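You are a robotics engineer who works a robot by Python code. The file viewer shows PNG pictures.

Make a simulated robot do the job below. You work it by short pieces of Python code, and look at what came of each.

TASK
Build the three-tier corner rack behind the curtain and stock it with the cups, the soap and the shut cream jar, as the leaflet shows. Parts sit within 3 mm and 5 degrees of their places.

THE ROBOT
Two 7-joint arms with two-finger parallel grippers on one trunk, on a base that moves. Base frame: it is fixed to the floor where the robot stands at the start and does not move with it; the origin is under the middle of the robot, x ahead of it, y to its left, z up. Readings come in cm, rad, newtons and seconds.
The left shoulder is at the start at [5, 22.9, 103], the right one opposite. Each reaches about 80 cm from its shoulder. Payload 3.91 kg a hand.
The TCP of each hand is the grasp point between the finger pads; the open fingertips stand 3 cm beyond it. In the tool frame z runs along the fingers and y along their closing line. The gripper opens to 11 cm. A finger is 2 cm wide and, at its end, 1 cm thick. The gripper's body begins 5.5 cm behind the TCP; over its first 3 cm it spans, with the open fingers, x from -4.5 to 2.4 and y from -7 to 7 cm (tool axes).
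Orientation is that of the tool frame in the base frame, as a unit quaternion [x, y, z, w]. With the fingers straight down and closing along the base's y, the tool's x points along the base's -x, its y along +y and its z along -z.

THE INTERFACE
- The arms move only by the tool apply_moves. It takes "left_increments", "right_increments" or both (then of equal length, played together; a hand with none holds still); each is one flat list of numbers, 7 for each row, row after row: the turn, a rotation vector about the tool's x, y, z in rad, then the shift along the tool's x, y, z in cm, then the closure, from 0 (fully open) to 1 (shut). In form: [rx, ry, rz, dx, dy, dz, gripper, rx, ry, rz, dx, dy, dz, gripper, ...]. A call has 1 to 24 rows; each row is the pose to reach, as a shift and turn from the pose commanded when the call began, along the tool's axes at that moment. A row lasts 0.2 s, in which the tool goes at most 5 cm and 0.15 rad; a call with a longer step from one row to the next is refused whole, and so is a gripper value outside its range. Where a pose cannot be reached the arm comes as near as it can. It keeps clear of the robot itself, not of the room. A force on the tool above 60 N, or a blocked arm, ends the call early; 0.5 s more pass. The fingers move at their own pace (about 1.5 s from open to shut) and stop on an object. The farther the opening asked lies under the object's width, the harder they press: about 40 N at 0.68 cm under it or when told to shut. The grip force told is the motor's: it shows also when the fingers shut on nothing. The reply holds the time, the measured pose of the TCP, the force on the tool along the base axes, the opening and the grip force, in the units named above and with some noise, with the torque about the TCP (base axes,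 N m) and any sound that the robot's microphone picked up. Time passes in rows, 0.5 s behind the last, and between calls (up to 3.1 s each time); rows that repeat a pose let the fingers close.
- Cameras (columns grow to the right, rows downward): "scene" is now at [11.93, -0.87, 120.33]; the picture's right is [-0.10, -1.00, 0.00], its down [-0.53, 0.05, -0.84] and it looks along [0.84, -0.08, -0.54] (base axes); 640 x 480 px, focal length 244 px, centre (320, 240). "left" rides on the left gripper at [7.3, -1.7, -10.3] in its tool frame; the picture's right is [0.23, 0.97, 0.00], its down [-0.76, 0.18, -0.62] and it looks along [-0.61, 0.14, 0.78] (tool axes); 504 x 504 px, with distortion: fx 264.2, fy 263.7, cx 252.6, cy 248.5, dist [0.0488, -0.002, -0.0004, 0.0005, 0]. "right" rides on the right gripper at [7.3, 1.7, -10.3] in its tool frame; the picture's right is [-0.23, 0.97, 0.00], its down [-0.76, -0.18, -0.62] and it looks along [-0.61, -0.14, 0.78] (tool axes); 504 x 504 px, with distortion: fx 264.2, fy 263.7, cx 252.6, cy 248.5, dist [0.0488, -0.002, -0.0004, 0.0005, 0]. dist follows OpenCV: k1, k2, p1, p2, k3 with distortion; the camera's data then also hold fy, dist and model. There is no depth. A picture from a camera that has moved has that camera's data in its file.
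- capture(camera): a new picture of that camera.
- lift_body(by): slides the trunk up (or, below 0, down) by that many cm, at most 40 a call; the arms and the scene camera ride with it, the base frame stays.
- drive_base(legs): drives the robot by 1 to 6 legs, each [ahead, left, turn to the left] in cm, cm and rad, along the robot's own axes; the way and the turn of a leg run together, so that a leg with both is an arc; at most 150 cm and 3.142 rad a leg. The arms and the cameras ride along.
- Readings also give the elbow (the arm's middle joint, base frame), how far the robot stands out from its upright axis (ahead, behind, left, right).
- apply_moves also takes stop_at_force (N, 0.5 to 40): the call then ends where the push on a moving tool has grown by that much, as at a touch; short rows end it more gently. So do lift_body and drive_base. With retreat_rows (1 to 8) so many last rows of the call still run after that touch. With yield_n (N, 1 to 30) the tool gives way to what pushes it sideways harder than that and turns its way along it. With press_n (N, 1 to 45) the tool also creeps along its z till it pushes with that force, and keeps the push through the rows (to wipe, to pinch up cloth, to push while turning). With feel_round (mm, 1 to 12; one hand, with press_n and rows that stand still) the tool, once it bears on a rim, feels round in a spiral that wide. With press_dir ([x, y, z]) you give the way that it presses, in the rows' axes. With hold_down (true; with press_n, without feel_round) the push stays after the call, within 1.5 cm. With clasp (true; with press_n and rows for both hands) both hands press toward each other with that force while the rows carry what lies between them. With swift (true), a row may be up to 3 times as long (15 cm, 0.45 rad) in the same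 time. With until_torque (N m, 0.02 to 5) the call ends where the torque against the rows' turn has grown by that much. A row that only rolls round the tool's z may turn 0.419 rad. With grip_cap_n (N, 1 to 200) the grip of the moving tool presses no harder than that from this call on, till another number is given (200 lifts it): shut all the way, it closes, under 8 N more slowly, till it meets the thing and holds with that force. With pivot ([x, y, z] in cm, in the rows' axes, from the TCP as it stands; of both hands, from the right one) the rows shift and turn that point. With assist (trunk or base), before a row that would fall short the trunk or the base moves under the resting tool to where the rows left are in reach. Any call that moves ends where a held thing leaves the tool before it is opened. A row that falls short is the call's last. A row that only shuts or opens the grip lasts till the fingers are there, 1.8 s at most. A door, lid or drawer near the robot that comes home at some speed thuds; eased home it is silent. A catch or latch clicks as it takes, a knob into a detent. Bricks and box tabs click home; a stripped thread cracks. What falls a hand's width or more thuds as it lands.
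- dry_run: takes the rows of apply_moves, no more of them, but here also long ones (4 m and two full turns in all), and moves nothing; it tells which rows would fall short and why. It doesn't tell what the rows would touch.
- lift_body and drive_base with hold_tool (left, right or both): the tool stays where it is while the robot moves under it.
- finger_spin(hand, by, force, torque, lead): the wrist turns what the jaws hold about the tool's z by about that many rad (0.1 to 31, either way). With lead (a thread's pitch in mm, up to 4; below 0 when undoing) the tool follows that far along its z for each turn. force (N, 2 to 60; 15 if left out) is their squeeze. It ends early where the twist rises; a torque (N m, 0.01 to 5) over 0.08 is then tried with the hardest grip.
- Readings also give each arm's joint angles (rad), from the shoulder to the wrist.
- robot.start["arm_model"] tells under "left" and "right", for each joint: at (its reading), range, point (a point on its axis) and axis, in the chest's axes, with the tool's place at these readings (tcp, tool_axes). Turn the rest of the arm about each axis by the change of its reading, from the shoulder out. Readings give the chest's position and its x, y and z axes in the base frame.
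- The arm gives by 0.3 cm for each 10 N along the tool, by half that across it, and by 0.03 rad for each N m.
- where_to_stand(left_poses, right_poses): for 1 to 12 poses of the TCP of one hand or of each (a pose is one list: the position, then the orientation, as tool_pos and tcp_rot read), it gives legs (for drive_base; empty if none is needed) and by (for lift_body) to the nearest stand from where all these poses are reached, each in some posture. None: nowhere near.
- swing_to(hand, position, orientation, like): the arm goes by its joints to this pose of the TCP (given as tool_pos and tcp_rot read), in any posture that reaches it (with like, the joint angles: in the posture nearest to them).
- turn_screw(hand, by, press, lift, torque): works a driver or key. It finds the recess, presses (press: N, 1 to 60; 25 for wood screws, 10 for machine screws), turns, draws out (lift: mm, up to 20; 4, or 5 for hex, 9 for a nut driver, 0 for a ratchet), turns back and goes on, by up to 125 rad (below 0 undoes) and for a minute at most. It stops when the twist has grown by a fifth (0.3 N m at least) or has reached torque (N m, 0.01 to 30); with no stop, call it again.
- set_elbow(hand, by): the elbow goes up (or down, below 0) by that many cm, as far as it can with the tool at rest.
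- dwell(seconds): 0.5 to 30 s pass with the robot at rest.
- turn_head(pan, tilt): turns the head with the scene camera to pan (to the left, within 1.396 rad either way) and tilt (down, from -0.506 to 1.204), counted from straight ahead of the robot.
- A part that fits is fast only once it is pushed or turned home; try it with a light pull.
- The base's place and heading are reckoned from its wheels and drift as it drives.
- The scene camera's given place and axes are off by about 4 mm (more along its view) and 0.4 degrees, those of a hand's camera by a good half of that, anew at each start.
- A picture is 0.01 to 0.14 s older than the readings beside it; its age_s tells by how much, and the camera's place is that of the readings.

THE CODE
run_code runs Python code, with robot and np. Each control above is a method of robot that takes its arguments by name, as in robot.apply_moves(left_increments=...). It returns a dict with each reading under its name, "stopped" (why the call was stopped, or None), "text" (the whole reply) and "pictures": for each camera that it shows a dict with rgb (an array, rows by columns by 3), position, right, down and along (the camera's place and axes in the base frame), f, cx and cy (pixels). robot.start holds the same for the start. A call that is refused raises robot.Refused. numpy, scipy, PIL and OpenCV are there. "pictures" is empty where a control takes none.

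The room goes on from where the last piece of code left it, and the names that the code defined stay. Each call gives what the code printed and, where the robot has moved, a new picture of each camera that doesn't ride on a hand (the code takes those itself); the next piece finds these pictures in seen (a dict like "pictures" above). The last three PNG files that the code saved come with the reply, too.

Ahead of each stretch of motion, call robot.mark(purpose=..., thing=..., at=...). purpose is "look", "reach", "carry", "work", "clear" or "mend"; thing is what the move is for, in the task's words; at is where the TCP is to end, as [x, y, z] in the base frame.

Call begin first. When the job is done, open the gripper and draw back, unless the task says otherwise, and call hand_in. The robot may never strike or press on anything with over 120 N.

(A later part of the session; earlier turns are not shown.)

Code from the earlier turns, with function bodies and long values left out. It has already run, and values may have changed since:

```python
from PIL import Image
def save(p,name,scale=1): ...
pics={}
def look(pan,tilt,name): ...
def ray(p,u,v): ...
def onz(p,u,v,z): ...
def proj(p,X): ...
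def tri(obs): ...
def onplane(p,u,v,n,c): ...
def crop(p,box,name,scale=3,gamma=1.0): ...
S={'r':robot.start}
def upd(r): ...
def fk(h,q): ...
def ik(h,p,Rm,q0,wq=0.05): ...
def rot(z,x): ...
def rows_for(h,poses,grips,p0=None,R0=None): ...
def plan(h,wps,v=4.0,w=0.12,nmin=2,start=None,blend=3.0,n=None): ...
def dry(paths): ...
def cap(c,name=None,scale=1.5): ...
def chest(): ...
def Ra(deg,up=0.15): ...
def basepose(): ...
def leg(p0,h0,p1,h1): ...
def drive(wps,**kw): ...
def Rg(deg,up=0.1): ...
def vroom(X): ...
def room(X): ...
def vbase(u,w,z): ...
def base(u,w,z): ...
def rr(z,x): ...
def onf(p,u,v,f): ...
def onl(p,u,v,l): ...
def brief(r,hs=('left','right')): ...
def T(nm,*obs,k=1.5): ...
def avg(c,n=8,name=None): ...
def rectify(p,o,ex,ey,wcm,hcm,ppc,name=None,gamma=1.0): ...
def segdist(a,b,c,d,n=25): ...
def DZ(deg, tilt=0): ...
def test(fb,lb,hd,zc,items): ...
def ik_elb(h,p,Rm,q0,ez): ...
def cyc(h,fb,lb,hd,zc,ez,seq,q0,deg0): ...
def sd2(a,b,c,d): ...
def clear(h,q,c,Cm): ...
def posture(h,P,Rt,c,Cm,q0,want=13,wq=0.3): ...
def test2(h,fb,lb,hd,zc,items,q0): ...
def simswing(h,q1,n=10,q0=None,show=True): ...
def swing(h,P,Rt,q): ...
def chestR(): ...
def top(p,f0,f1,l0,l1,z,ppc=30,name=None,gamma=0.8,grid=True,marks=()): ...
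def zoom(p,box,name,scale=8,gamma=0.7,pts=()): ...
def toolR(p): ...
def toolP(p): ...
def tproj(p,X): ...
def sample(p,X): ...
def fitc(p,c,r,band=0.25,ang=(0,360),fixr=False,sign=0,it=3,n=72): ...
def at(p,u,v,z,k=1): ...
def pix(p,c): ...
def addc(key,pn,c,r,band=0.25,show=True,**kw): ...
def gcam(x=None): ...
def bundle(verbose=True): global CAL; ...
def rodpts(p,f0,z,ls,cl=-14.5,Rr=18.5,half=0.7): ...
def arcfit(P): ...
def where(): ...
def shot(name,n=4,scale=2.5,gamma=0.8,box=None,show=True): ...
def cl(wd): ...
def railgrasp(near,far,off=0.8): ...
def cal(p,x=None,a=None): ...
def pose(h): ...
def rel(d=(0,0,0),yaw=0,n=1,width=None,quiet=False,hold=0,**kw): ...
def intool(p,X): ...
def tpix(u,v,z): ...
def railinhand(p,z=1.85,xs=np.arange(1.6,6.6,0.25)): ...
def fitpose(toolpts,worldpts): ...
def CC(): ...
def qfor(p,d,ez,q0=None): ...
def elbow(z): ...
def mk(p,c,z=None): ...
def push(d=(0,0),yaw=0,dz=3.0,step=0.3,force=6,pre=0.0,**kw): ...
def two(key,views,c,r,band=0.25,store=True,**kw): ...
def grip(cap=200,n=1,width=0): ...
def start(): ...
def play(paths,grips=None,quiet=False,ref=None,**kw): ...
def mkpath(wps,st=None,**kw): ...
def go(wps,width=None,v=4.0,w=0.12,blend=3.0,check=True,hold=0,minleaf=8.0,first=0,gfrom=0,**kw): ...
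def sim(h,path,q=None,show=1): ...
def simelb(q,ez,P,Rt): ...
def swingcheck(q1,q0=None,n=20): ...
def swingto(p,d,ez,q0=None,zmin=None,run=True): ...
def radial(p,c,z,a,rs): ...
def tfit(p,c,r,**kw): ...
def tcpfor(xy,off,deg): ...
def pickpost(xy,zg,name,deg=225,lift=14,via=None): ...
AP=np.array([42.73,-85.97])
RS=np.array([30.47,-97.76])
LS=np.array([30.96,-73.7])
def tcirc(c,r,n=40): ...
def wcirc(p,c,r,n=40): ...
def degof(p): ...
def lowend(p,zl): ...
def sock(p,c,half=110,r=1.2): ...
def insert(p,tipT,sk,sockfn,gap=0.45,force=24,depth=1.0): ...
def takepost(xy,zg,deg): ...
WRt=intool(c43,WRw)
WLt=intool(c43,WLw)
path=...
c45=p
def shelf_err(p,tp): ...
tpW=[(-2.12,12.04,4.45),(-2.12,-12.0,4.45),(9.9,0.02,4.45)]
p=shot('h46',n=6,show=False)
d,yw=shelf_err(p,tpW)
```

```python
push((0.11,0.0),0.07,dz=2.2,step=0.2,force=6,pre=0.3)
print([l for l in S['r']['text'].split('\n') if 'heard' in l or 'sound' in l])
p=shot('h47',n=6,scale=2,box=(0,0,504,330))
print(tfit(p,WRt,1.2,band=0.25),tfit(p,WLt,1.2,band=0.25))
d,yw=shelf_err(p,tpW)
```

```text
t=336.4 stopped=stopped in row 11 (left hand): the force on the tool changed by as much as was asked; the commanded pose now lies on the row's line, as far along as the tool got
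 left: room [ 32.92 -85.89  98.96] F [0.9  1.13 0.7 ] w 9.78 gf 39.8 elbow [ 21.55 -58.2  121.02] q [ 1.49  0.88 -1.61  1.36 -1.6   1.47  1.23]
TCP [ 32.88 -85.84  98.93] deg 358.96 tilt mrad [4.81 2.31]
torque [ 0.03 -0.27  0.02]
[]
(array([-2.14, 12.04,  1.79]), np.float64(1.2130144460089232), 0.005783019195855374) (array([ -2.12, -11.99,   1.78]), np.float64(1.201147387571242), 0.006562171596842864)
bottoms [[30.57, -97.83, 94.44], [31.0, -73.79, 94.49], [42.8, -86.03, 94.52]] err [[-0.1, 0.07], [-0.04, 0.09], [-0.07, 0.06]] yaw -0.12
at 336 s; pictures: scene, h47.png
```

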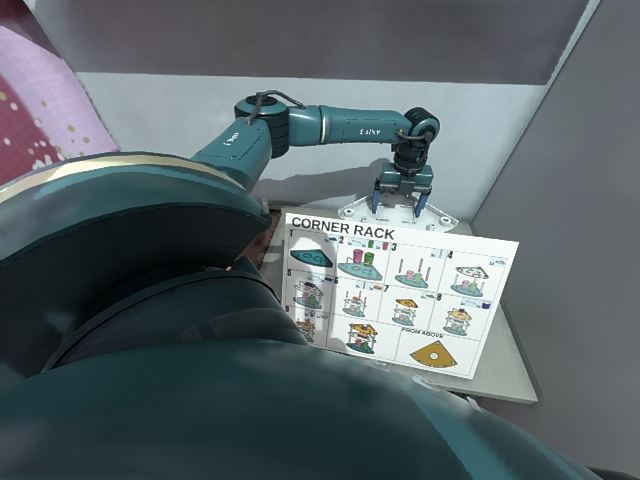

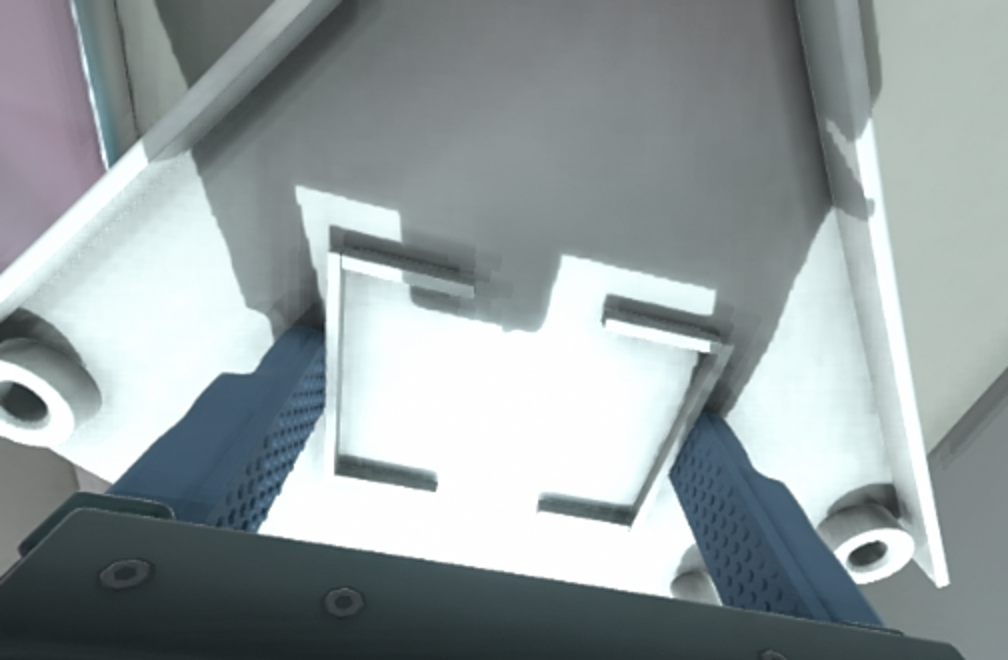

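```python
robot.mark(purpose='work',thing='white shelf',at=list(base(32.85,-85.8,98.6)))
rel((0,0,0),0,n=8,press_n=40)
print(S['r']['text'].split('right_tool_pos')[0])
print([l for l in S['r']['text'].split('\n') if 'heard' in l or 'sound' in l or 'press' in l])
p=shot('h48',n=4,scale=2,box=(0,0,504,330))
print(tfit(p,WRt,1.2,band=0.25),tfit(p,WLt,1.2,band=0.25))
d,yw=shelf_err(p,tpW)
```

```text
t=338.2 stopped=None
 left: room [ 32.91 -85.9   98.93] F [ 1.67  8.93 38.5 ] w 9.78 gf 40.0 elbow [ 21.59 -58.34 120.91] q [ 1.49  0.87 -1.6   1.34 -1.61  1.46  1.23]
TCP [ 32.87 -85.87  98.9 ] deg 358.85 tilt mrad [ 9.49 -0.55]
time_s: 338.2
left_tool_pos: [131.53, -14.06, 98.93]
left_tcp_rot: [0.812, 0.583, 0.004, -0.003]
left_force: [-8.0, 4.3, 38.5]
left_mean force: [-5.15, 4.03, 28.35]
left_ft_torque: [0.07, 0.41, -0.08]
left_gripper_width: 9.78
left_grasp_force: 40.0
left_joint angles: [1.485, 0.869, -1.6, 1.342, -1.609, 1.464, 1.225]
left_elbow: [101.83, -16.5, 120.91]

[]
(array([-2.14, 12.05,  1.79]), np.float64(1.2204203387371513), 0.006619093473551224) (array([ -2.12, -12.  ,   1.78]), np.float64(1.203689876980049), 0.005811146558156088)
bottoms [[30.55, -97.87, 94.43], [31.03, -73.83, 94.42], [42.81, -86.09, 94.54]] err [[-0.08, 0.11], [-0.07, 0.13], [-0.08, 0.12]] yaw -0.01
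at 338 s; pictures: scene, h48.png
```

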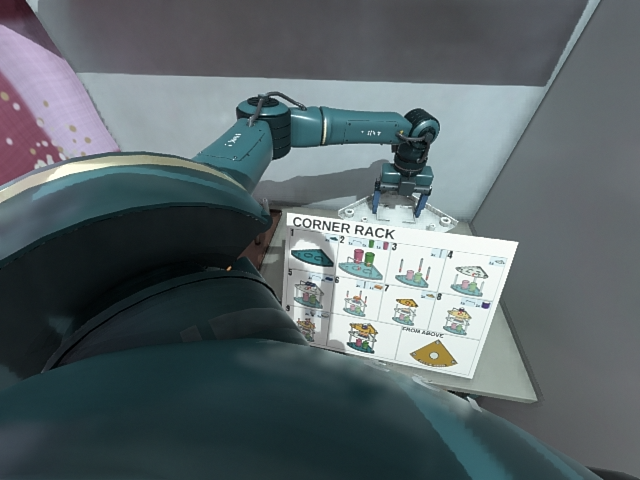

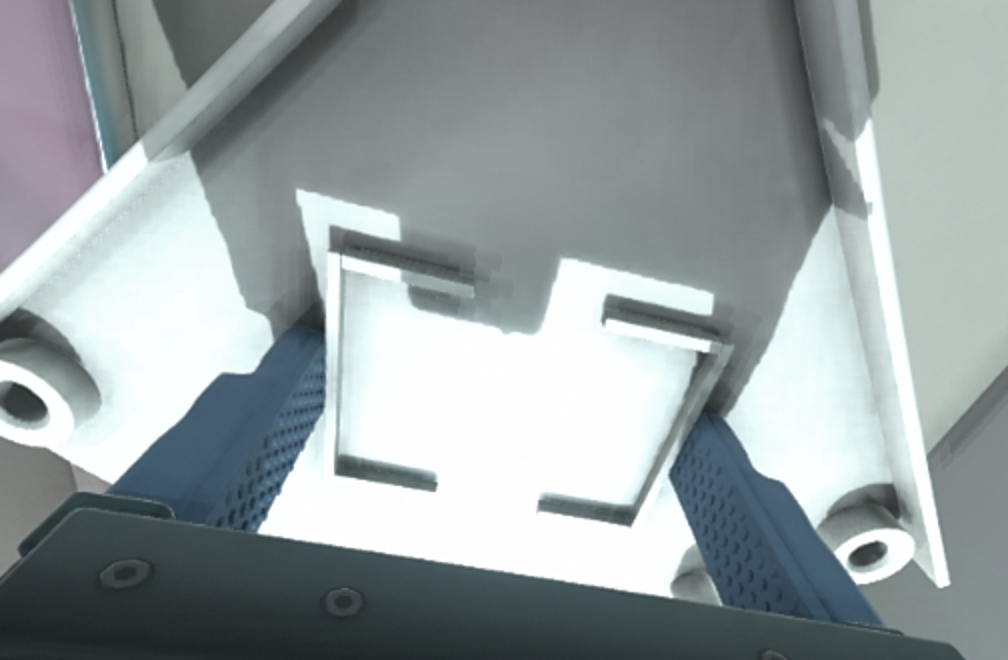

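```python
for k,v in pics.items():
    try:
        v2=v if 'position' in v else None
        print(k, room(np.array(v['position'])).round(0), vroom(np.array(v['along'])).round(2), end=' | ')
    except Exception as e: print(k,'?',end=' | ')
```

```text
a1 [ 13.  36. 129.] [ 0.68 -0.65  0.34] | a2 [  4.  34. 129.] [-0.36 -0.87  0.34] | a3 [  2.  33. 121.] [-0.49 -0.73 -0.48] | a4 [ -0.  37. 127.] [-0.88 -0.47  0.1 ] | a5 [ 12.  36. 117.] [ 0.37 -0.39 -0.84] | a6 [ 17.  41. 121.] [ 0.88  0.03 -0.48] | b1 [ 13.  46. 148.] [ 0.59 -0.75  0.3 ] | b2l [ 42.  12. 157.] [ 0.85 -0.53 -0.02] | b2 [ 13.  46. 148.] [ 0.59 -0.75  0.3 ] | b3l [ 46.   1. 157.] [ 0.85 -0.52 -0.02] | b3 [ 13.  46. 148.] [ 0.59 -0.75  0.3 ] | b4l [ 32.   1. 157.] [ 0.1  -1.   -0.03] | b4 [ 13.  46. 148.] [ 0.59 -0.75  0.3 ] | b5 [  8.  43. 146.] [ 0.02 -1.   -0.  ] | b6 [ 10.  46. 150.] [ 0.32 -0.82  0.48] | b7 [  8.  43. 140.] [ 0.02 -0.85 -0.52] | b8 [ 10.  43. 145.] [ 0.22 -0.97 -0.1 ] | b9 [ -1.  51. 141.] [-0.9  -0.09 -0.44] | b10r [-12.  17. 141.] [-0.59  0.18 -0.78] | b11 [-85.  51. 147.] [-0.54 -0.83  0.1 ] | b12r [-116.   10.  166.] [ 0.81 -0.24 -0.53] | b13 [-81.  51. 149.] [-0.2  -0.88  0.44] | b14r [-113.   28.  157.] [-0.17 -0.49 -0.85] | b14 [-89.  54. 143.] [-0.87 -0.36 -0.34] | b15 [-118.   45.  142.] [-0.02 -0.94 -0.34] | b16 [-120.   29.  144.] [ 0.29 -0.93 -0.2 ] | b17r [-153.   40.  138.] [-0.6  -0.16 -0.79] | b17l [-141.   13.  138.] [-0.46 -0.42 -0.78] | b18 [-122.  -48.  144.] [ 0.59 -0.79 -0.2 ] | b19 [-53. -44. 143.] [ 0.2   0.93 -0.3 ] | b20 [-47. -53. 140.] [ 0.8  -0.02 -0.6 ] | b21 [-20. -58. 138.] [ 0.7  -0.   -0.72] | b21r [ -2. -73. 138.] [ 0.6  -0.14 -0.79] | b21l [  1. -44. 138.] [ 0.61  0.15 -0.78] | b22 [-20. -58. 138.] [ 0.7  -0.   -0.72] | b22r [ -2. -73. 138.] [ 0.6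  -0.14 -0.79] | b22l [  1. -44. 138.] [ 0.61  0.15 -0.78] | lf1 [ -8. -75. 108.] [ 0.97 -0.14 -0.17] | lf2 [-15. -72.  97.] [ 0.97 -0.15 -0.17] | s1 [-19. -74. 138.] [ 0.69  0.09 -0.72] | h1 [  3. -84. 138.] [ 0.54 -0.31 -0.78] | h2 [ 24. -86. 111.] [ 0.61  0.15 -0.78] | h3 [ 19. -49. 116.] [ 0.23  0.58 -0.78] | h4 [ 17. -24. 109.] [-0.14  0.6  -0.79] | h5 [ 13. -23. 101.] [-0.16  0.61 -0.78] | h6 [ 13. -22.  97.] [-0.16  0.6  -0.78] | h7 [ 13. -22.  97.] [-0.15  0.6  -0.78] | h8 [ 13. -22. 100.] [-0.15  0.6  -0.78] | h9 [ 29. -87. 114.] [-0.15  0.6  -0.79] | h10 [ 27. -94. 103.] [-0.15  0.61 -0.78] | h11 [ 27. -94. 100.] [-0.15  0.6  -0.78] | h12 [ 27. -94.  98.] [-0.15  0.6  -0.78] | h13 [ 27. -94.  98.] [-0.15  0.6  -0.78] | h14 [ 27. -94.  98.] [-0.15  0.6  -0.78] | h15 [ 28. -92. 112.] [ 0.06  0.62 -0.78] | h16 [ 11. -38. 107.] [-0.03  0.62 -0.78] | h17 [ 10. -36.  99.] [-0.03  0.62 -0.78] | h18 [ 33. -97. 102.] [-0.03  0.62 -0.79] | h19 [ 33. -97. 100.] [-0.03  0.62 -0.79] | h20 [ 33. -97. 100.] [-0.03  0.62 -0.78] | h21 [ 19. -52. 109.] [ 0.33  0.53 -0.78] | h22 [ 19. -51.  99.] [ 0.33  0.53 -0.79] | h23 [ 32. -90. 102.] [ 0.07  0.62 -0.78] | h24 [ 32. -90. 100.] [ 0.07  0.62 -0.78] | h25 [ 27. -48. 114.] [ 0.33  0.53 -0.78] | h26 [ 28. -47. 102.] [ 0.33  0.53 -0.78] | h27 [ 36. -88. 106.] [ 0.59  0.19 -0.78] | h28 [ 36. -88. 105.] [ 0.59  0.19 -0.78] | h29 [ 36. -88. 103.] [ 0.59  0.19 -0.78] | h30 [ 28. -93. 107.] [-0.14  0.61 -0.78] | h31 [ 27. -93.  97.] [-0.14  0.6  -0.79] | h32 [ 34. -47. 109.] [ 0.32  0.53 -0.78] | h33 [ 34. -47. 102.] [ 0.33  0.53 -0.78] | h34 [  27. -104.  107.] [ 0.33  0.53 -0.78] | k41 [  26. -104.  105.] [ 0.33  0.53 -0.78] | k42 [  27. -104.  103.] [ 0.33  0.53 -0.78] | h35 [ 36. -43. 110.] [ 0.59  0.2  -0.78] | h36 [ 26. -79. 107.]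 [ 0.45  0.42 -0.78] | k43 [ 25. -79. 105.] [ 0.45  0.43 -0.78] | k44 [ 25. -79. 104.] [ 0.45  0.43 -0.78] | h37 [ 25. -85. 119.] [ 0.55  0.29 -0.78] | h38 [ 34. -32. 113.] [-0.24  0.57 -0.78] | h39 [ 34. -32. 113.] [-0.24  0.57 -0.78] | h40 [ 42. -18. 108.] [-0.6  -0.13 -0.79] | h41 [ 42. -18. 100.] [-0.61 -0.13 -0.78] | h42 [ 42. -18.  98.] [-0.61 -0.13 -0.78] | h43 [ 42. -18.  98.] [-0.6  -0.13 -0.79] | h44 [ 42. -18. 105.] [-0.61 -0.13 -0.78] | h45 [ 40. -84. 112.] [-0.61 -0.13 -0.78] | h46 [ 40. -84. 111.] [-0.61 -0.13 -0.78] | h47 [ 40. -84. 109.] [-0.61 -0.13 -0.79] | h48 [ 40. -84. 109.] [-0.6  -0.13 -0.79] |
at 338 s; pictures: none, as the robot has not moved
```

```python
ims=[]
for k in ('h6','h17','h22','h26'):
    q_=cal(pics[k])
    im=Image.fromarray(q_['rgb'][:330]).resize((1008,660),Image.BICUBIC)
    ims.append(np.array(im))
Image.fromarray(np.vstack([np.hstack(ims[:2]),np.hstack(ims[2:])])).save('old.png')
```

```text
Traceback (most recent call last):
  File "code140", line 4, in <module>
    im=Image.fromarray(q_['rgb'][:330]).resize((1008,660),Image.BICUBIC)
       ~~~~~~~~~~~~~~~^^^^^^^^^^^^^^^^^
TypeError: Cannot handle this data type: (1, 1, 3), <f8
at 338 s; pictures: none, as the robot has not moved
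```

```python
ims=[]
for k in ('h6','h17','h22','h26'):
    q_=cal(pics[k])
    a=np.clip(255*(np.asarray(q_['rgb'],float)/255)**0.8,0,255).astype(np.uint8)
    im=Image.fromarray(a[:330]).resize((1008,660),Image.BICUBIC)
    ims.append(np.array(im))
Image.fromarray(np.vstack([np.hstack(ims[:2]),np.hstack(ims[2:])])).save('old.png')
```

```text
at 338 s; pictures: none, as the robot has not moved
```

View old.png

```text
The path old.png is not an absolute path, it should start with `/`. Maybe you meant /old.png?
```

```python
Image.fromarray(ims[0]).save('old0.png');Image.fromarray(ims[1]).save('old1.png');Image.fromarray(ims[2]).save('old2.png')
```

```text
at 338 s; pictures: old0.png, old1.png, old2.png
```

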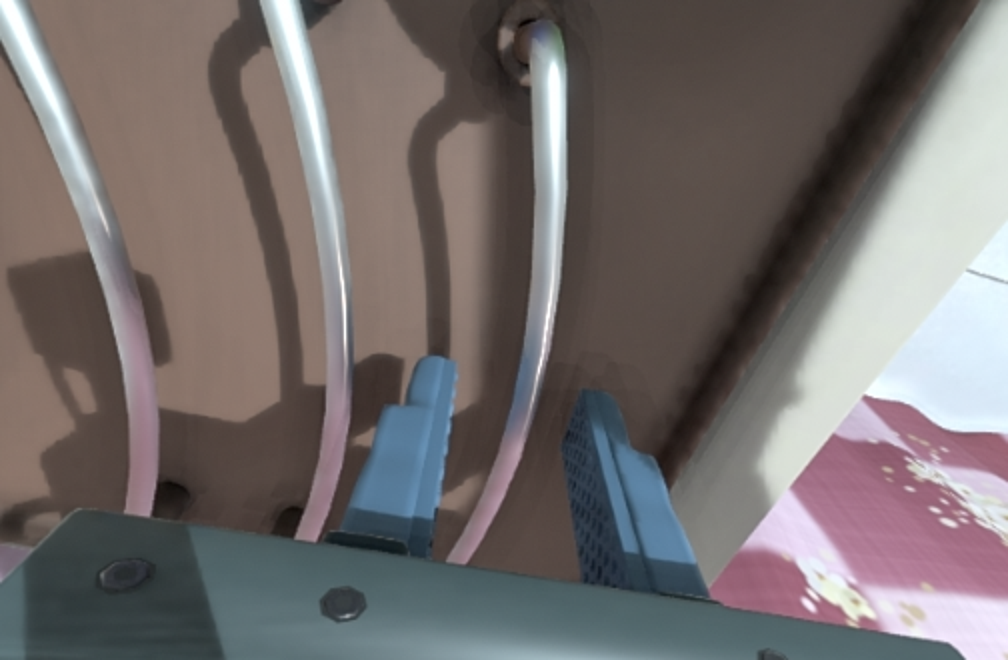

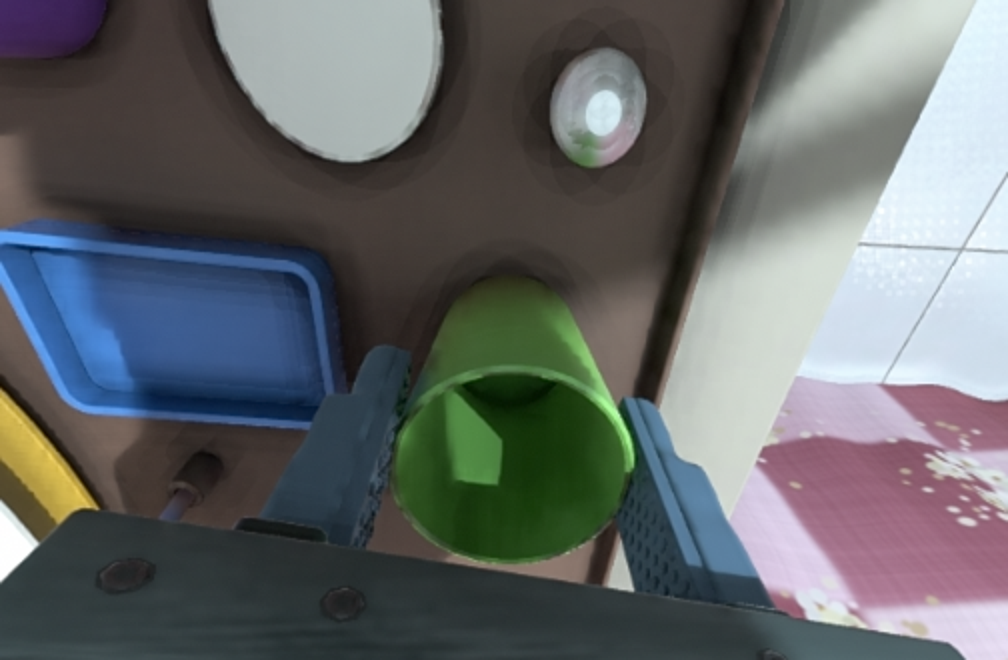

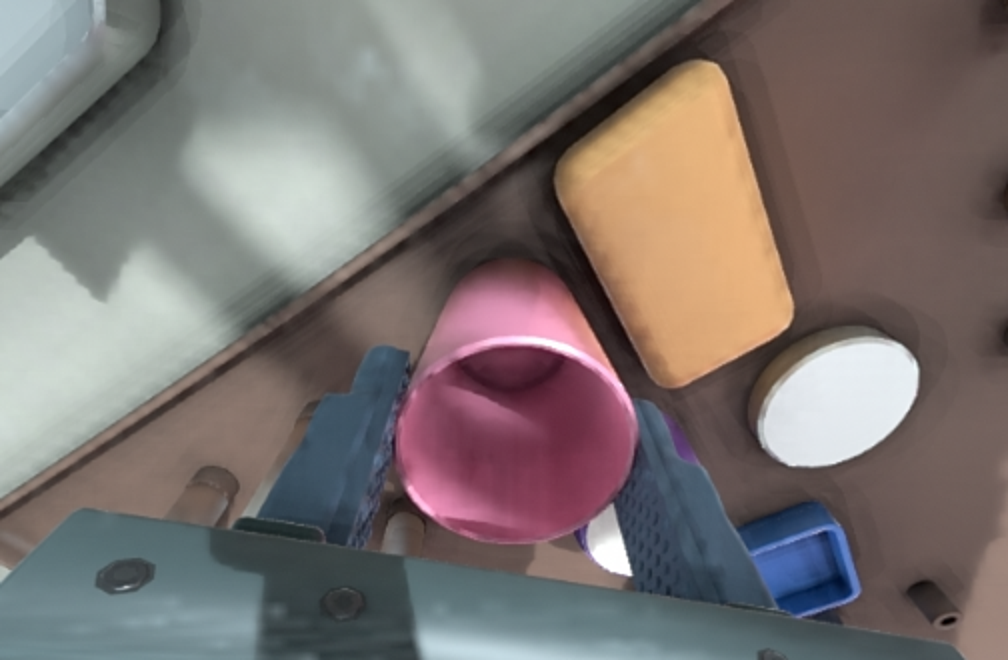

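```python
for i,k in enumerate(('h3','h33','h35')):
    q_=cal(pics[k])
    a=np.clip(255*(np.asarray(q_['rgb'],float)/255)**0.7,0,255).astype(np.uint8)
    Image.fromarray(a[:300]).resize((1260,750),Image.BICUBIC).save(f'old{i}.png')
```

```text
at 338 s; pictures: old0.png, old1.png, old2.png
```

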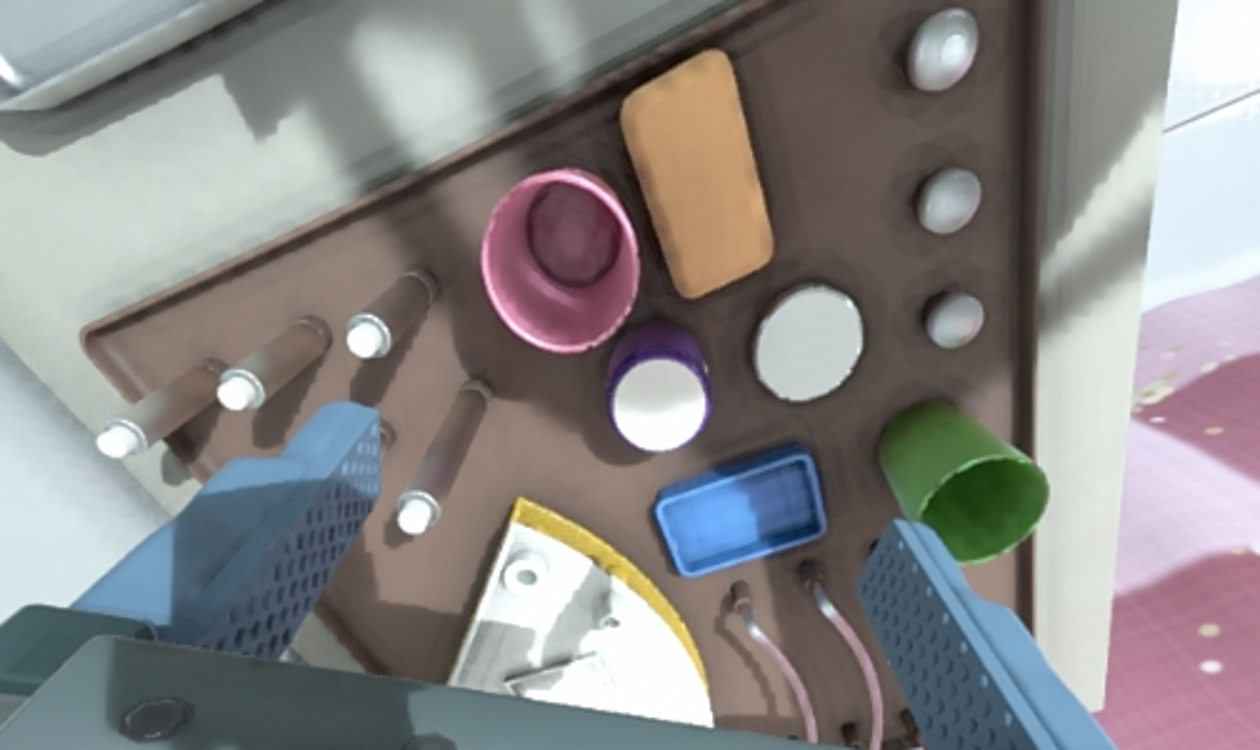

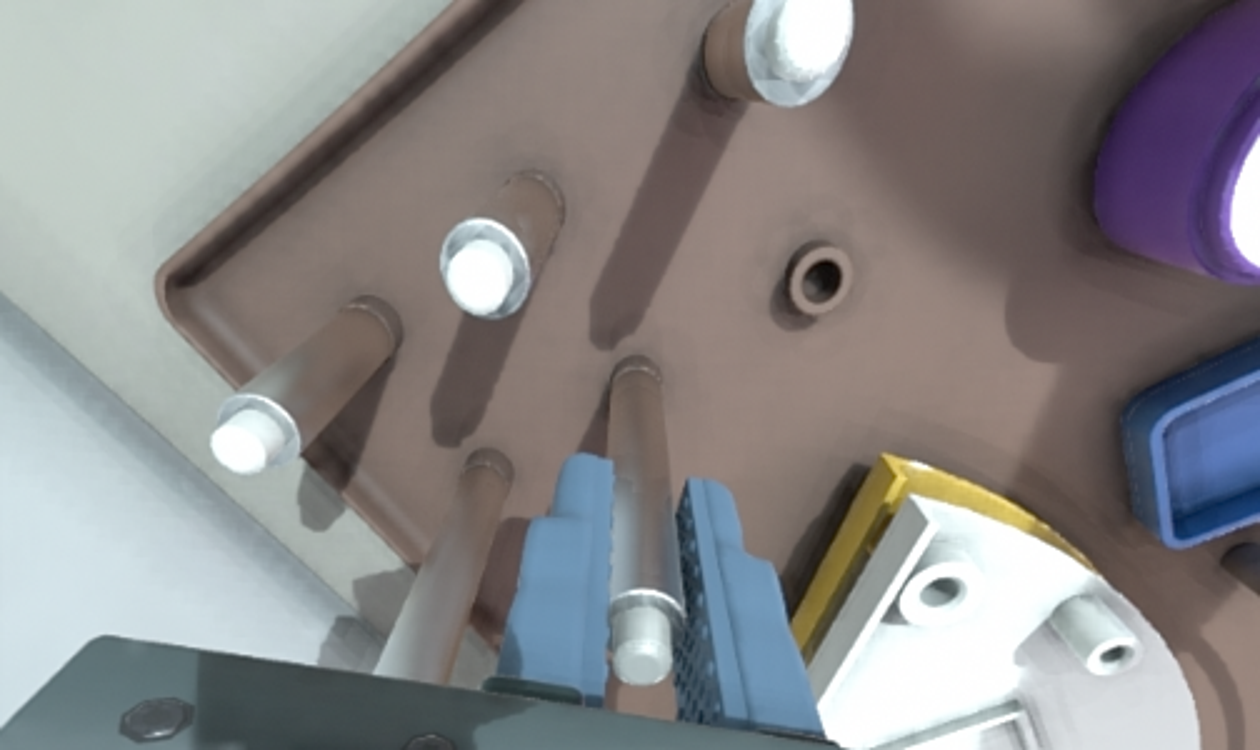

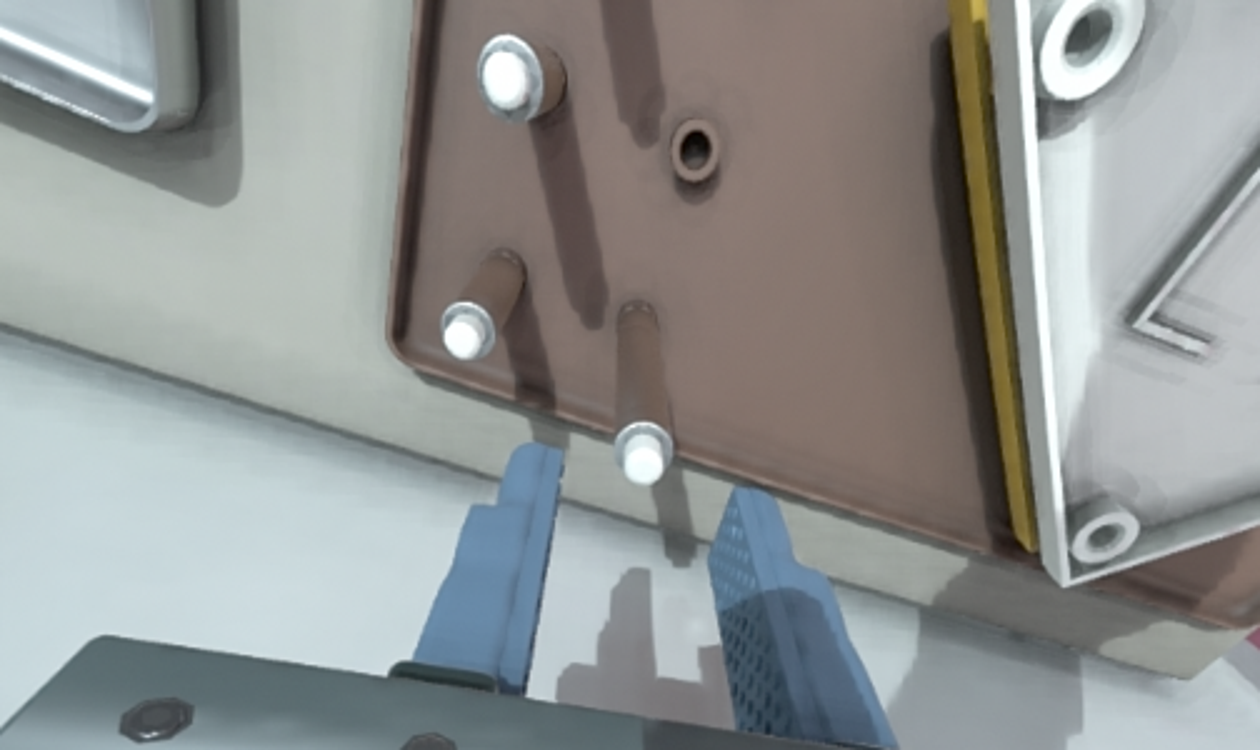

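```python
def heard():
    t=S['r']['text']
    print('HEARD:',[l for l in t.split('\n') if 'heard' in l.lower() or 'sound' in l.lower()])
r=robot.dwell(seconds=0.5); upd(r); brief(r); print(r['text'].split('right_tool_pos')[0]); heard()
```

```text
t=338.7 stopped=None
 left: room [ 32.92 -85.91  98.93] F [ 1.55  8.99 38.9 ] w 9.78 gf 39.4 elbow [ 21.59 -58.34 120.91] q [ 1.49  0.87 -1.6   1.34 -1.61  1.46  1.23]
 right: room [ -52.94 -101.91   46.17] F [-0.47  0.16  0.5 ] w 10.99 gf 0.1 elbow [-54.02 -96.58  94.94] q [-0.28  0.43 -0.65  0.6  -2.36  0.18 -0.59]
time_s: 338.7
left_tool_pos: [131.54, -14.06, 98.93]
left_tcp_rot: [0.812, 0.583, 0.004, -0.003]
left_force: [-8.1, 4.2, 38.9]
left_mean force: [-7.0, 4.67, 38.02]
left_ft_torque: [0.12, 0.4, -0.03]
left_gripper_width: 9.78
left_grasp_force: 39.4
left_joint angles: [1.485, 0.871, -1.6, 1.342, -1.609, 1.464, 1.225]
left_elbow: [101.83, -16.5, 120.91]

HEARD: []
at 339 s; pictures: scene
```

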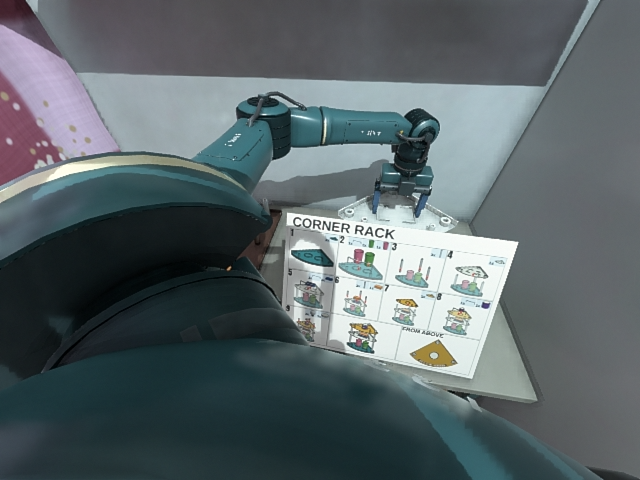

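```python
rel((0,0,1.05),0,n=3,hold=2); heard()
print([l for l in S['r']['text'].split('\n') if 'left_mean' in l or 'left_ft' in l])
F=S['r']['left_force'][2]
up=max(F+1.6,0)*0.03+0.35
print('up',up)
rel((0,0,up),0,n=3,hold=3); heard()
print([l for l in S['r']['text'].split('\n') if 'left_mean' in l or 'left_ft' in l])
```

```text
t=339.8 stopped=None
 left: room [ 32.91 -85.9   98.93] F [ 1.64  4.09 17.6 ] w 9.78 gf 39.4 elbow [ 21.48 -58.16 120.87] q [ 1.49  0.88 -1.6   1.35 -1.61  1.47  1.23]
TCP [ 32.87 -85.87  98.9 ] deg 358.85 tilt mrad [ 9.6  -0.52]
HEARD: []
['left_mean force: [-3.59, 2.73, 18.11]', 'left_ft_torque: [0.26, 0.14, -0.04]']
up 0.926
t=341.1 stopped=None
 left: room [ 32.91 -85.9   98.93] F [1.38 1.28 3.3 ] w 9.78 gf 39.5 elbow [ 20.94 -58.31 121.01] q [ 1.49  0.88 -1.6   1.36 -1.61  1.47  1.24]
TCP [ 32.87 -85.87  98.9 ] deg 358.84 tilt mrad [ 9.26 -0.48]
HEARD: []
['left_mean force: [-0.71, 2.06, 2.75]', 'left_ft_torque: [0.36, -0.16, 0.01]']
at 341 s; pictures: scene
```

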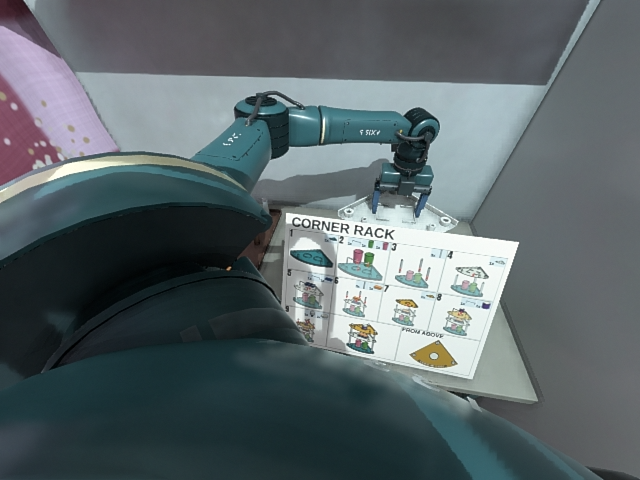

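```python
rel((0,0,0.55),0,n=3,hold=3); heard()
print([l for l in S['r']['text'].split('\n') if 'left_mean' in l or 'left_ft' in l])
```

```text
t=342.4 stopped=None
 left: room [ 32.66 -85.83  99.23] F [ 3.3   0.52 -2.8 ] w 9.78 gf 39.5 elbow [ 21.37 -58.19 120.95] q [ 1.49  0.88 -1.6   1.36 -1.6   1.48  1.23]
TCP [ 32.82 -85.84  99.18] deg 358.85 tilt mrad [-1.59  4.64]
HEARD: []
['left_mean force: [0.38, 3.24, -2.91]', 'left_ft_torque: [0.08, -0.01, -0.04]']
at 342 s; pictures: scene
```

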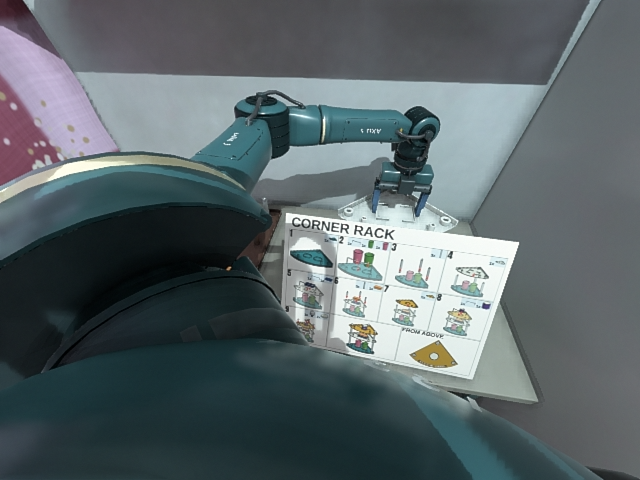

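```python
rel((0.1,0,-0.6),0,n=2,quiet=True)
rel((0,0,0),0,n=12,press_n=45); heard()
print([l for l in S['r']['text'].split('\n') if 'left_mean' in l or 'left_ft' in l])
if 'heard' not in S['r']['text']:
    rel((0,0,-0.5),0,n=3,hold=3); heard()
    print([l for l in S['r']['text'].split('\n') if 'left_mean' in l or 'left_ft' in l])
```

```text
TCP [ 32.8  -85.83  98.86] deg 358.97 tilt mrad [ 8.15 -2.44]
t=345.6 stopped=None
 left: room [ 32.75 -85.89  98.85] F [ 0.06  6.74 42.8 ] w 9.78 gf 39.4 elbow [ 21.69 -58.3  120.7 ] q [ 1.48  0.87 -1.59  1.34 -1.61  1.47  1.23]
TCP [ 32.8  -85.83  98.89] deg 358.84 tilt mrad [12.62 -0.94]
HEARD: []
['left_mean force: [-5.08, 1.8, 36.1]', 'left_ft_torque: [0.08, 0.46, 0.0]']
t=346.9 stopped=None
 left: room [ 32.76 -85.9   98.85] F [ 0.46  8.44 52.  ] w 9.78 gf 40.1 elbow [ 21.39 -58.65 120.82] q [ 1.48  0.87 -1.59  1.34 -1.61  1.47  1.22]
TCP [ 32.8  -85.83  98.88] deg 358.84 tilt mrad [13.02  0.03]
HEARD: []
['left_mean force: [-7.57, 2.75, 52.28]', 'left_ft_torque: [0.06, 0.61, -0.02]']
at 347 s; pictures: scene
```

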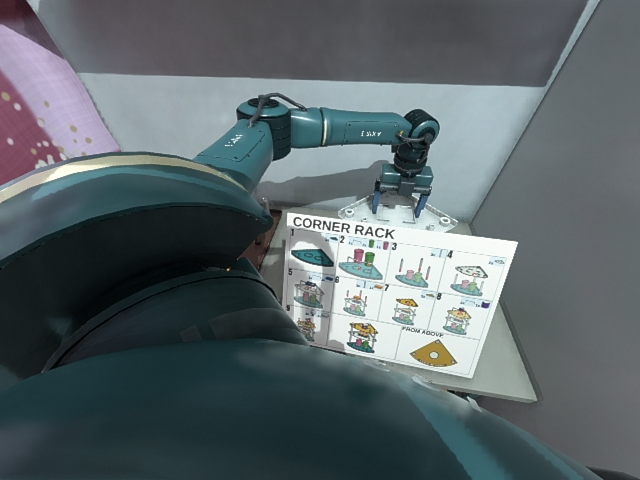

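```python
print(railgrasp((17.4,-22.47),(17.65,-6.3)))
robot.mark(purpose='clear',thing='white shelf',at=list(base(31,-84,108)))
rel((0,0,2.85),0,n=3,hold=1)
grip(200,width=11)
S['cmd']=None
go([((32.8,-85.8,103),358.83),((30.5,-85.5,108),315),((29.5,-83,110),272)],w=0.14,hold=1)
p=shot('h49',n=6,scale=2,box=(0,0,504,330)); c49=p
top(p,20,48,-103,-68,97.1,ppc=30,name='t49.png',marks=[(*AP,1.2),(*RS,1.2),(*LS,1.2)])
```

```text
(array([ 15.74, -15.16]), np.float64(271.46483209137807))
t=347.9 stopped=None
 left: room [ 32.74 -85.88  98.86] F [3.36 0.65 0.6 ] w 9.78 gf 39.5 elbow [ 21.41 -57.98 120.92] q [ 1.48  0.88 -1.59  1.37 -1.62  1.47  1.24]
TCP [ 32.77 -85.82  98.82] deg 358.89 tilt mrad [ 9.98 -0.3 ]
t=348.5 stopped=None
 left: room [ 32.74 -85.95  98.98] F [-0.2  -0.69  3.2 ] w 10.97 gf 0.1 elbow [ 21.35 -58.19 121.08] q [ 1.48  0.88 -1.59  1.36 -1.61  1.48  1.24]
sim 12 [ 29.5 -83.  110. ] elb [ 21.09 -54.46 124.68] q [ 1.66  1.   -1.51  1.57 -1.52  1.71 -0.18] e0.00 leaf 17.2 least 14.0
t=351.7 stopped=None
 left: room [ 29.86 -82.93 110.  ] F [ 0.66 -0.1   0.  ] w 10.98 gf 0.1 elbow [ 20.99 -54.31 124.7 ] q [ 1.66  1.   -1.5   1.56 -1.52  1.72 -0.19]
TCP [ 29.8  -82.9  109.94] deg 272.15 tilt mrad [-4.09  2.31]
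at 352 s; pictures: scene, h49.png, t49.png
```

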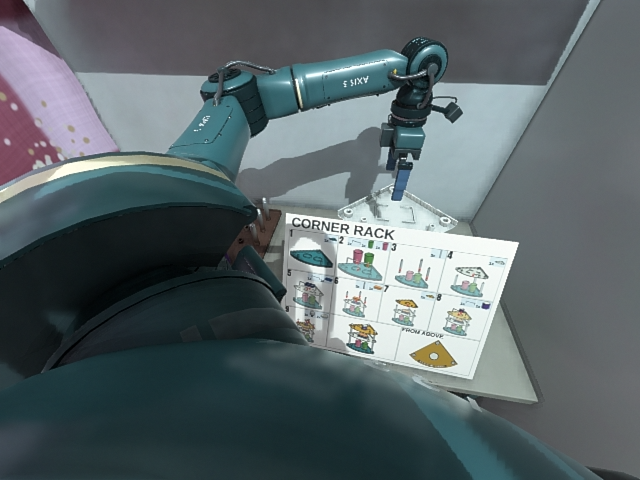

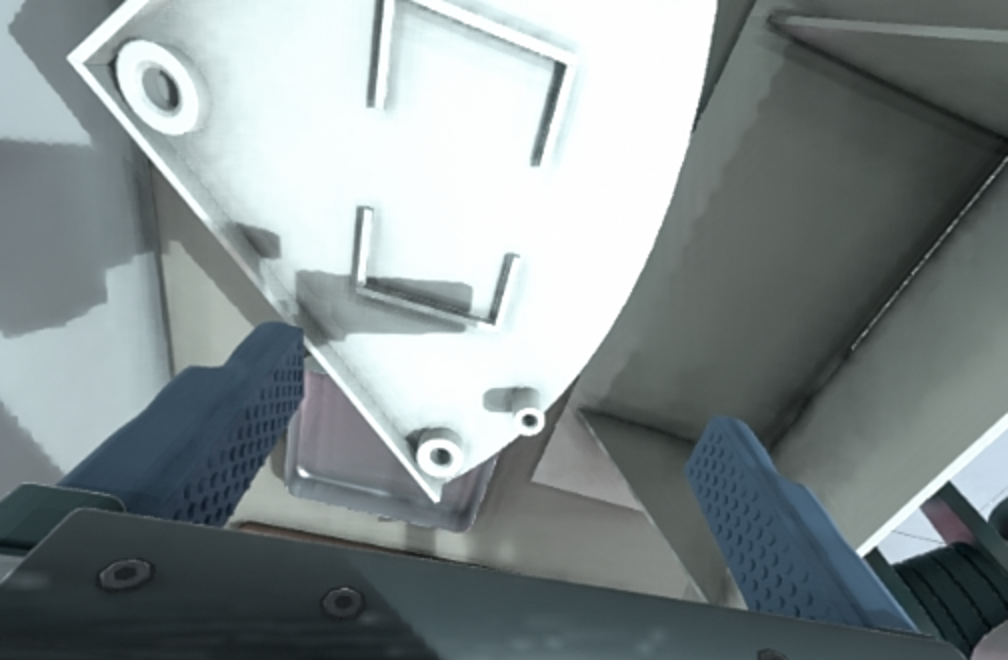

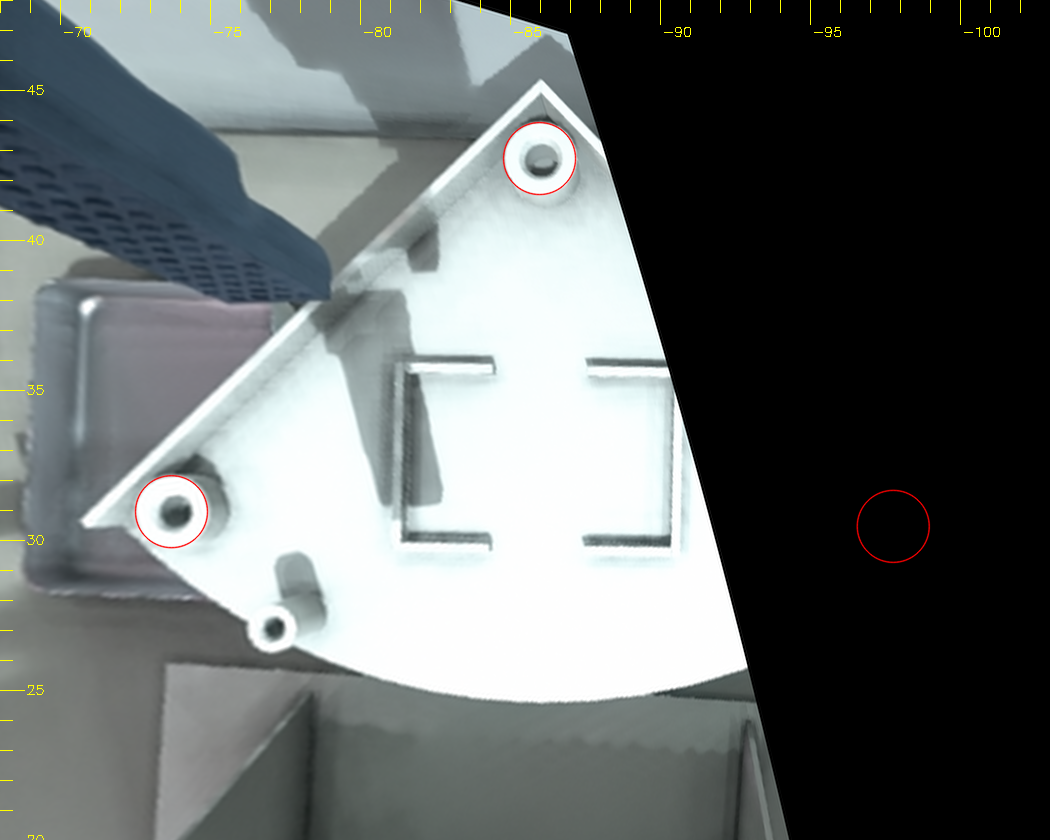

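```python
print(fitc(c49,(*AP,97.1),1.2,band=0.25),fitc(c49,(*LS,97.1),1.2,band=0.25),fitc(c49,(27.3,-77.5,97.9),0.8,band=0.25))
xy,dg=railgrasp((17.4,-22.47),(17.65,-6.3))
path=mkpath([((29.5,-60,107),272),((24,-35,102),272),((xy[0],xy[1]-1,94),dg),((xy[0],xy[1],90.5),dg)],v=4.5)
print(sim('left',path,show=2))
```

```text
(array([ 42.74, -86.01,  97.1 ]), np.float64(1.2021949658512767), 0.0031800837451796756) (array([ 30.95, -73.73,  97.1 ]), np.float64(1.2237828597613627), 0.006538745901786475) (array([ 27.24, -77.49,  97.9 ]), np.float64(0.7736611587649362), 0.007660542875517439)
sim 0 [ 29.5  -80.81 109.71] elb [ 20.71 -52.39 124.4 ] q [ 1.65  1.07 -1.5   1.63 -1.52  1.71 -0.2 ] e0.00 leaf 17.5 least 17.5
sim 2 [ 29.5  -72.06 108.57] elb [ 17.76 -44.66 123.64] q [ 1.64  1.33 -1.5   1.79 -1.52  1.7  -0.3 ] e0.00 leaf 18.6 least 17.5
sim 4 [ 29.5  -63.32 107.43] elb [ 13.15 -38.31 123.06] q [ 1.63  1.59 -1.51  1.88 -1.54  1.68 -0.48] e0.00 leaf 19.3 least 17.5
sim 6 [ 28.34 -54.75 105.95] elb [  7.27 -33.42 122.65] q [ 1.62  1.84 -1.54  1.92 -1.56  1.65 -0.68] e0.00 leaf 20.4 least 17.5
sim 8 [ 26.48 -46.29 104.26] elb [  1.   -30.35 122.39] q [ 1.61  2.06 -1.58  1.92 -1.58  1.6  -0.91] e0.00 leaf 22.7 least 17.5
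sim 10 [ 24.62 -37.84 102.57] elb [ -4.11 -29.   122.18] q [ 1.6   2.23 -1.62  1.83 -1.6   1.55 -1.17] e0.00 leaf 27.3 least 17.5
sim 12 [ 21.81 -30.    99.88] elb [ -8.11 -28.58 121.63] q [ 1.62  2.36 -1.7   1.7  -1.62  1.48 -1.42] e0.00 leaf 30.5 least 17.5
sim 14 [ 18.51 -22.46  96.68] elb [-10.52 -28.63 120.56] q [ 1.65  2.44 -1.78  1.52 -1.63  1.41 -1.68] e0.00 leaf 30.5 least 17.5
sim 16 [ 15.75 -15.78  92.61] elb [-10.43 -28.85 118.54] q [ 1.74  2.44 -1.88  1.25 -1.63  1.34 -1.94] e0.00 leaf 30.5 least 17.5
sim 17 [ 15.74 -15.16  90.5 ] elb [ -9.74 -29.01 117.44] q [ 1.79  2.42 -1.93  1.19 -1.64  1.31 -1.97] e0.00 leaf 30.5 least 17.5
[ 1.79  2.42 -1.93  1.19 -1.64  1.31 -1.97]
at 352 s; pictures: none, as the robot has not moved
```

```python
m=robot.start['arm_model']['left']
print(m.keys() if isinstance(m,dict) else type(m))
J=m['joints'] if 'joints' in m else m
try:
    for j in J: print(j['range'])
except Exception as e: print(m)
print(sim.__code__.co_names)
```

```text
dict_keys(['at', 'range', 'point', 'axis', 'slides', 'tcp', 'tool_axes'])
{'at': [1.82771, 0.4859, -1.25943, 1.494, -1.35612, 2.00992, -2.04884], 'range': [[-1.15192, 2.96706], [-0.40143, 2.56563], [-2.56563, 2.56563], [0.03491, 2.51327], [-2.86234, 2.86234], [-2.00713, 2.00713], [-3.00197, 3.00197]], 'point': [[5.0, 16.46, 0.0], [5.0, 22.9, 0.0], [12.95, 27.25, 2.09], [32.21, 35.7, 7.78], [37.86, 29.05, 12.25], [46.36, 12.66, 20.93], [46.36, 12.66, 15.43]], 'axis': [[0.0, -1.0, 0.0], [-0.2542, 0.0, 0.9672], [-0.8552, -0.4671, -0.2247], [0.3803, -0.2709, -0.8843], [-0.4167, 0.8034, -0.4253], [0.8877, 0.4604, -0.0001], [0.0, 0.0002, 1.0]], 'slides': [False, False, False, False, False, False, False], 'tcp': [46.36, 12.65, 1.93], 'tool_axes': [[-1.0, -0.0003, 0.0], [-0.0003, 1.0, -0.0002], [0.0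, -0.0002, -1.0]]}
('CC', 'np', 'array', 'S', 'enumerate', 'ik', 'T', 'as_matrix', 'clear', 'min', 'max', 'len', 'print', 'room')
at 352 s; pictures: none, as the robot has not moved
```

```python
robot.mark(purpose='reach',thing='second rail',at=list(base(xy[0],xy[1],86.3)))
go([((29.5,-60,107),272),((24,-35,102),272),((xy[0],xy[1]-1,94),dg),((xy[0],xy[1],90.5),dg)],v=4.5,width=3.2,hold=1)
p=shot('h50',n=4,scale=2,box=(0,0,504,330)); c50=p
top(p,10,28,-26,-2,84.5,ppc=40,name='t50.png')
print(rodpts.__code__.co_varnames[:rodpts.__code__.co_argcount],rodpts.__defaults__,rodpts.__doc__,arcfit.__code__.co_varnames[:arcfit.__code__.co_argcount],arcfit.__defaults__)
```

```text
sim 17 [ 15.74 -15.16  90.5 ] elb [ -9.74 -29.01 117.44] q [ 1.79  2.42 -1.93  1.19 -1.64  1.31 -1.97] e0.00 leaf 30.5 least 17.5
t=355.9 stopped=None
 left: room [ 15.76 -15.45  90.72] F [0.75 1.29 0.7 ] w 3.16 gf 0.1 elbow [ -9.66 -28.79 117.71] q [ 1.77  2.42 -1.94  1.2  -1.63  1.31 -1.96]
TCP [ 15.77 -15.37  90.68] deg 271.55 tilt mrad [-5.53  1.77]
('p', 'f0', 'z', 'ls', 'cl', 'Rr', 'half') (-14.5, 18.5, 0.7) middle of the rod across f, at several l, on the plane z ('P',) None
at 356 s; pictures: scene, h50.png, t50.png
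```

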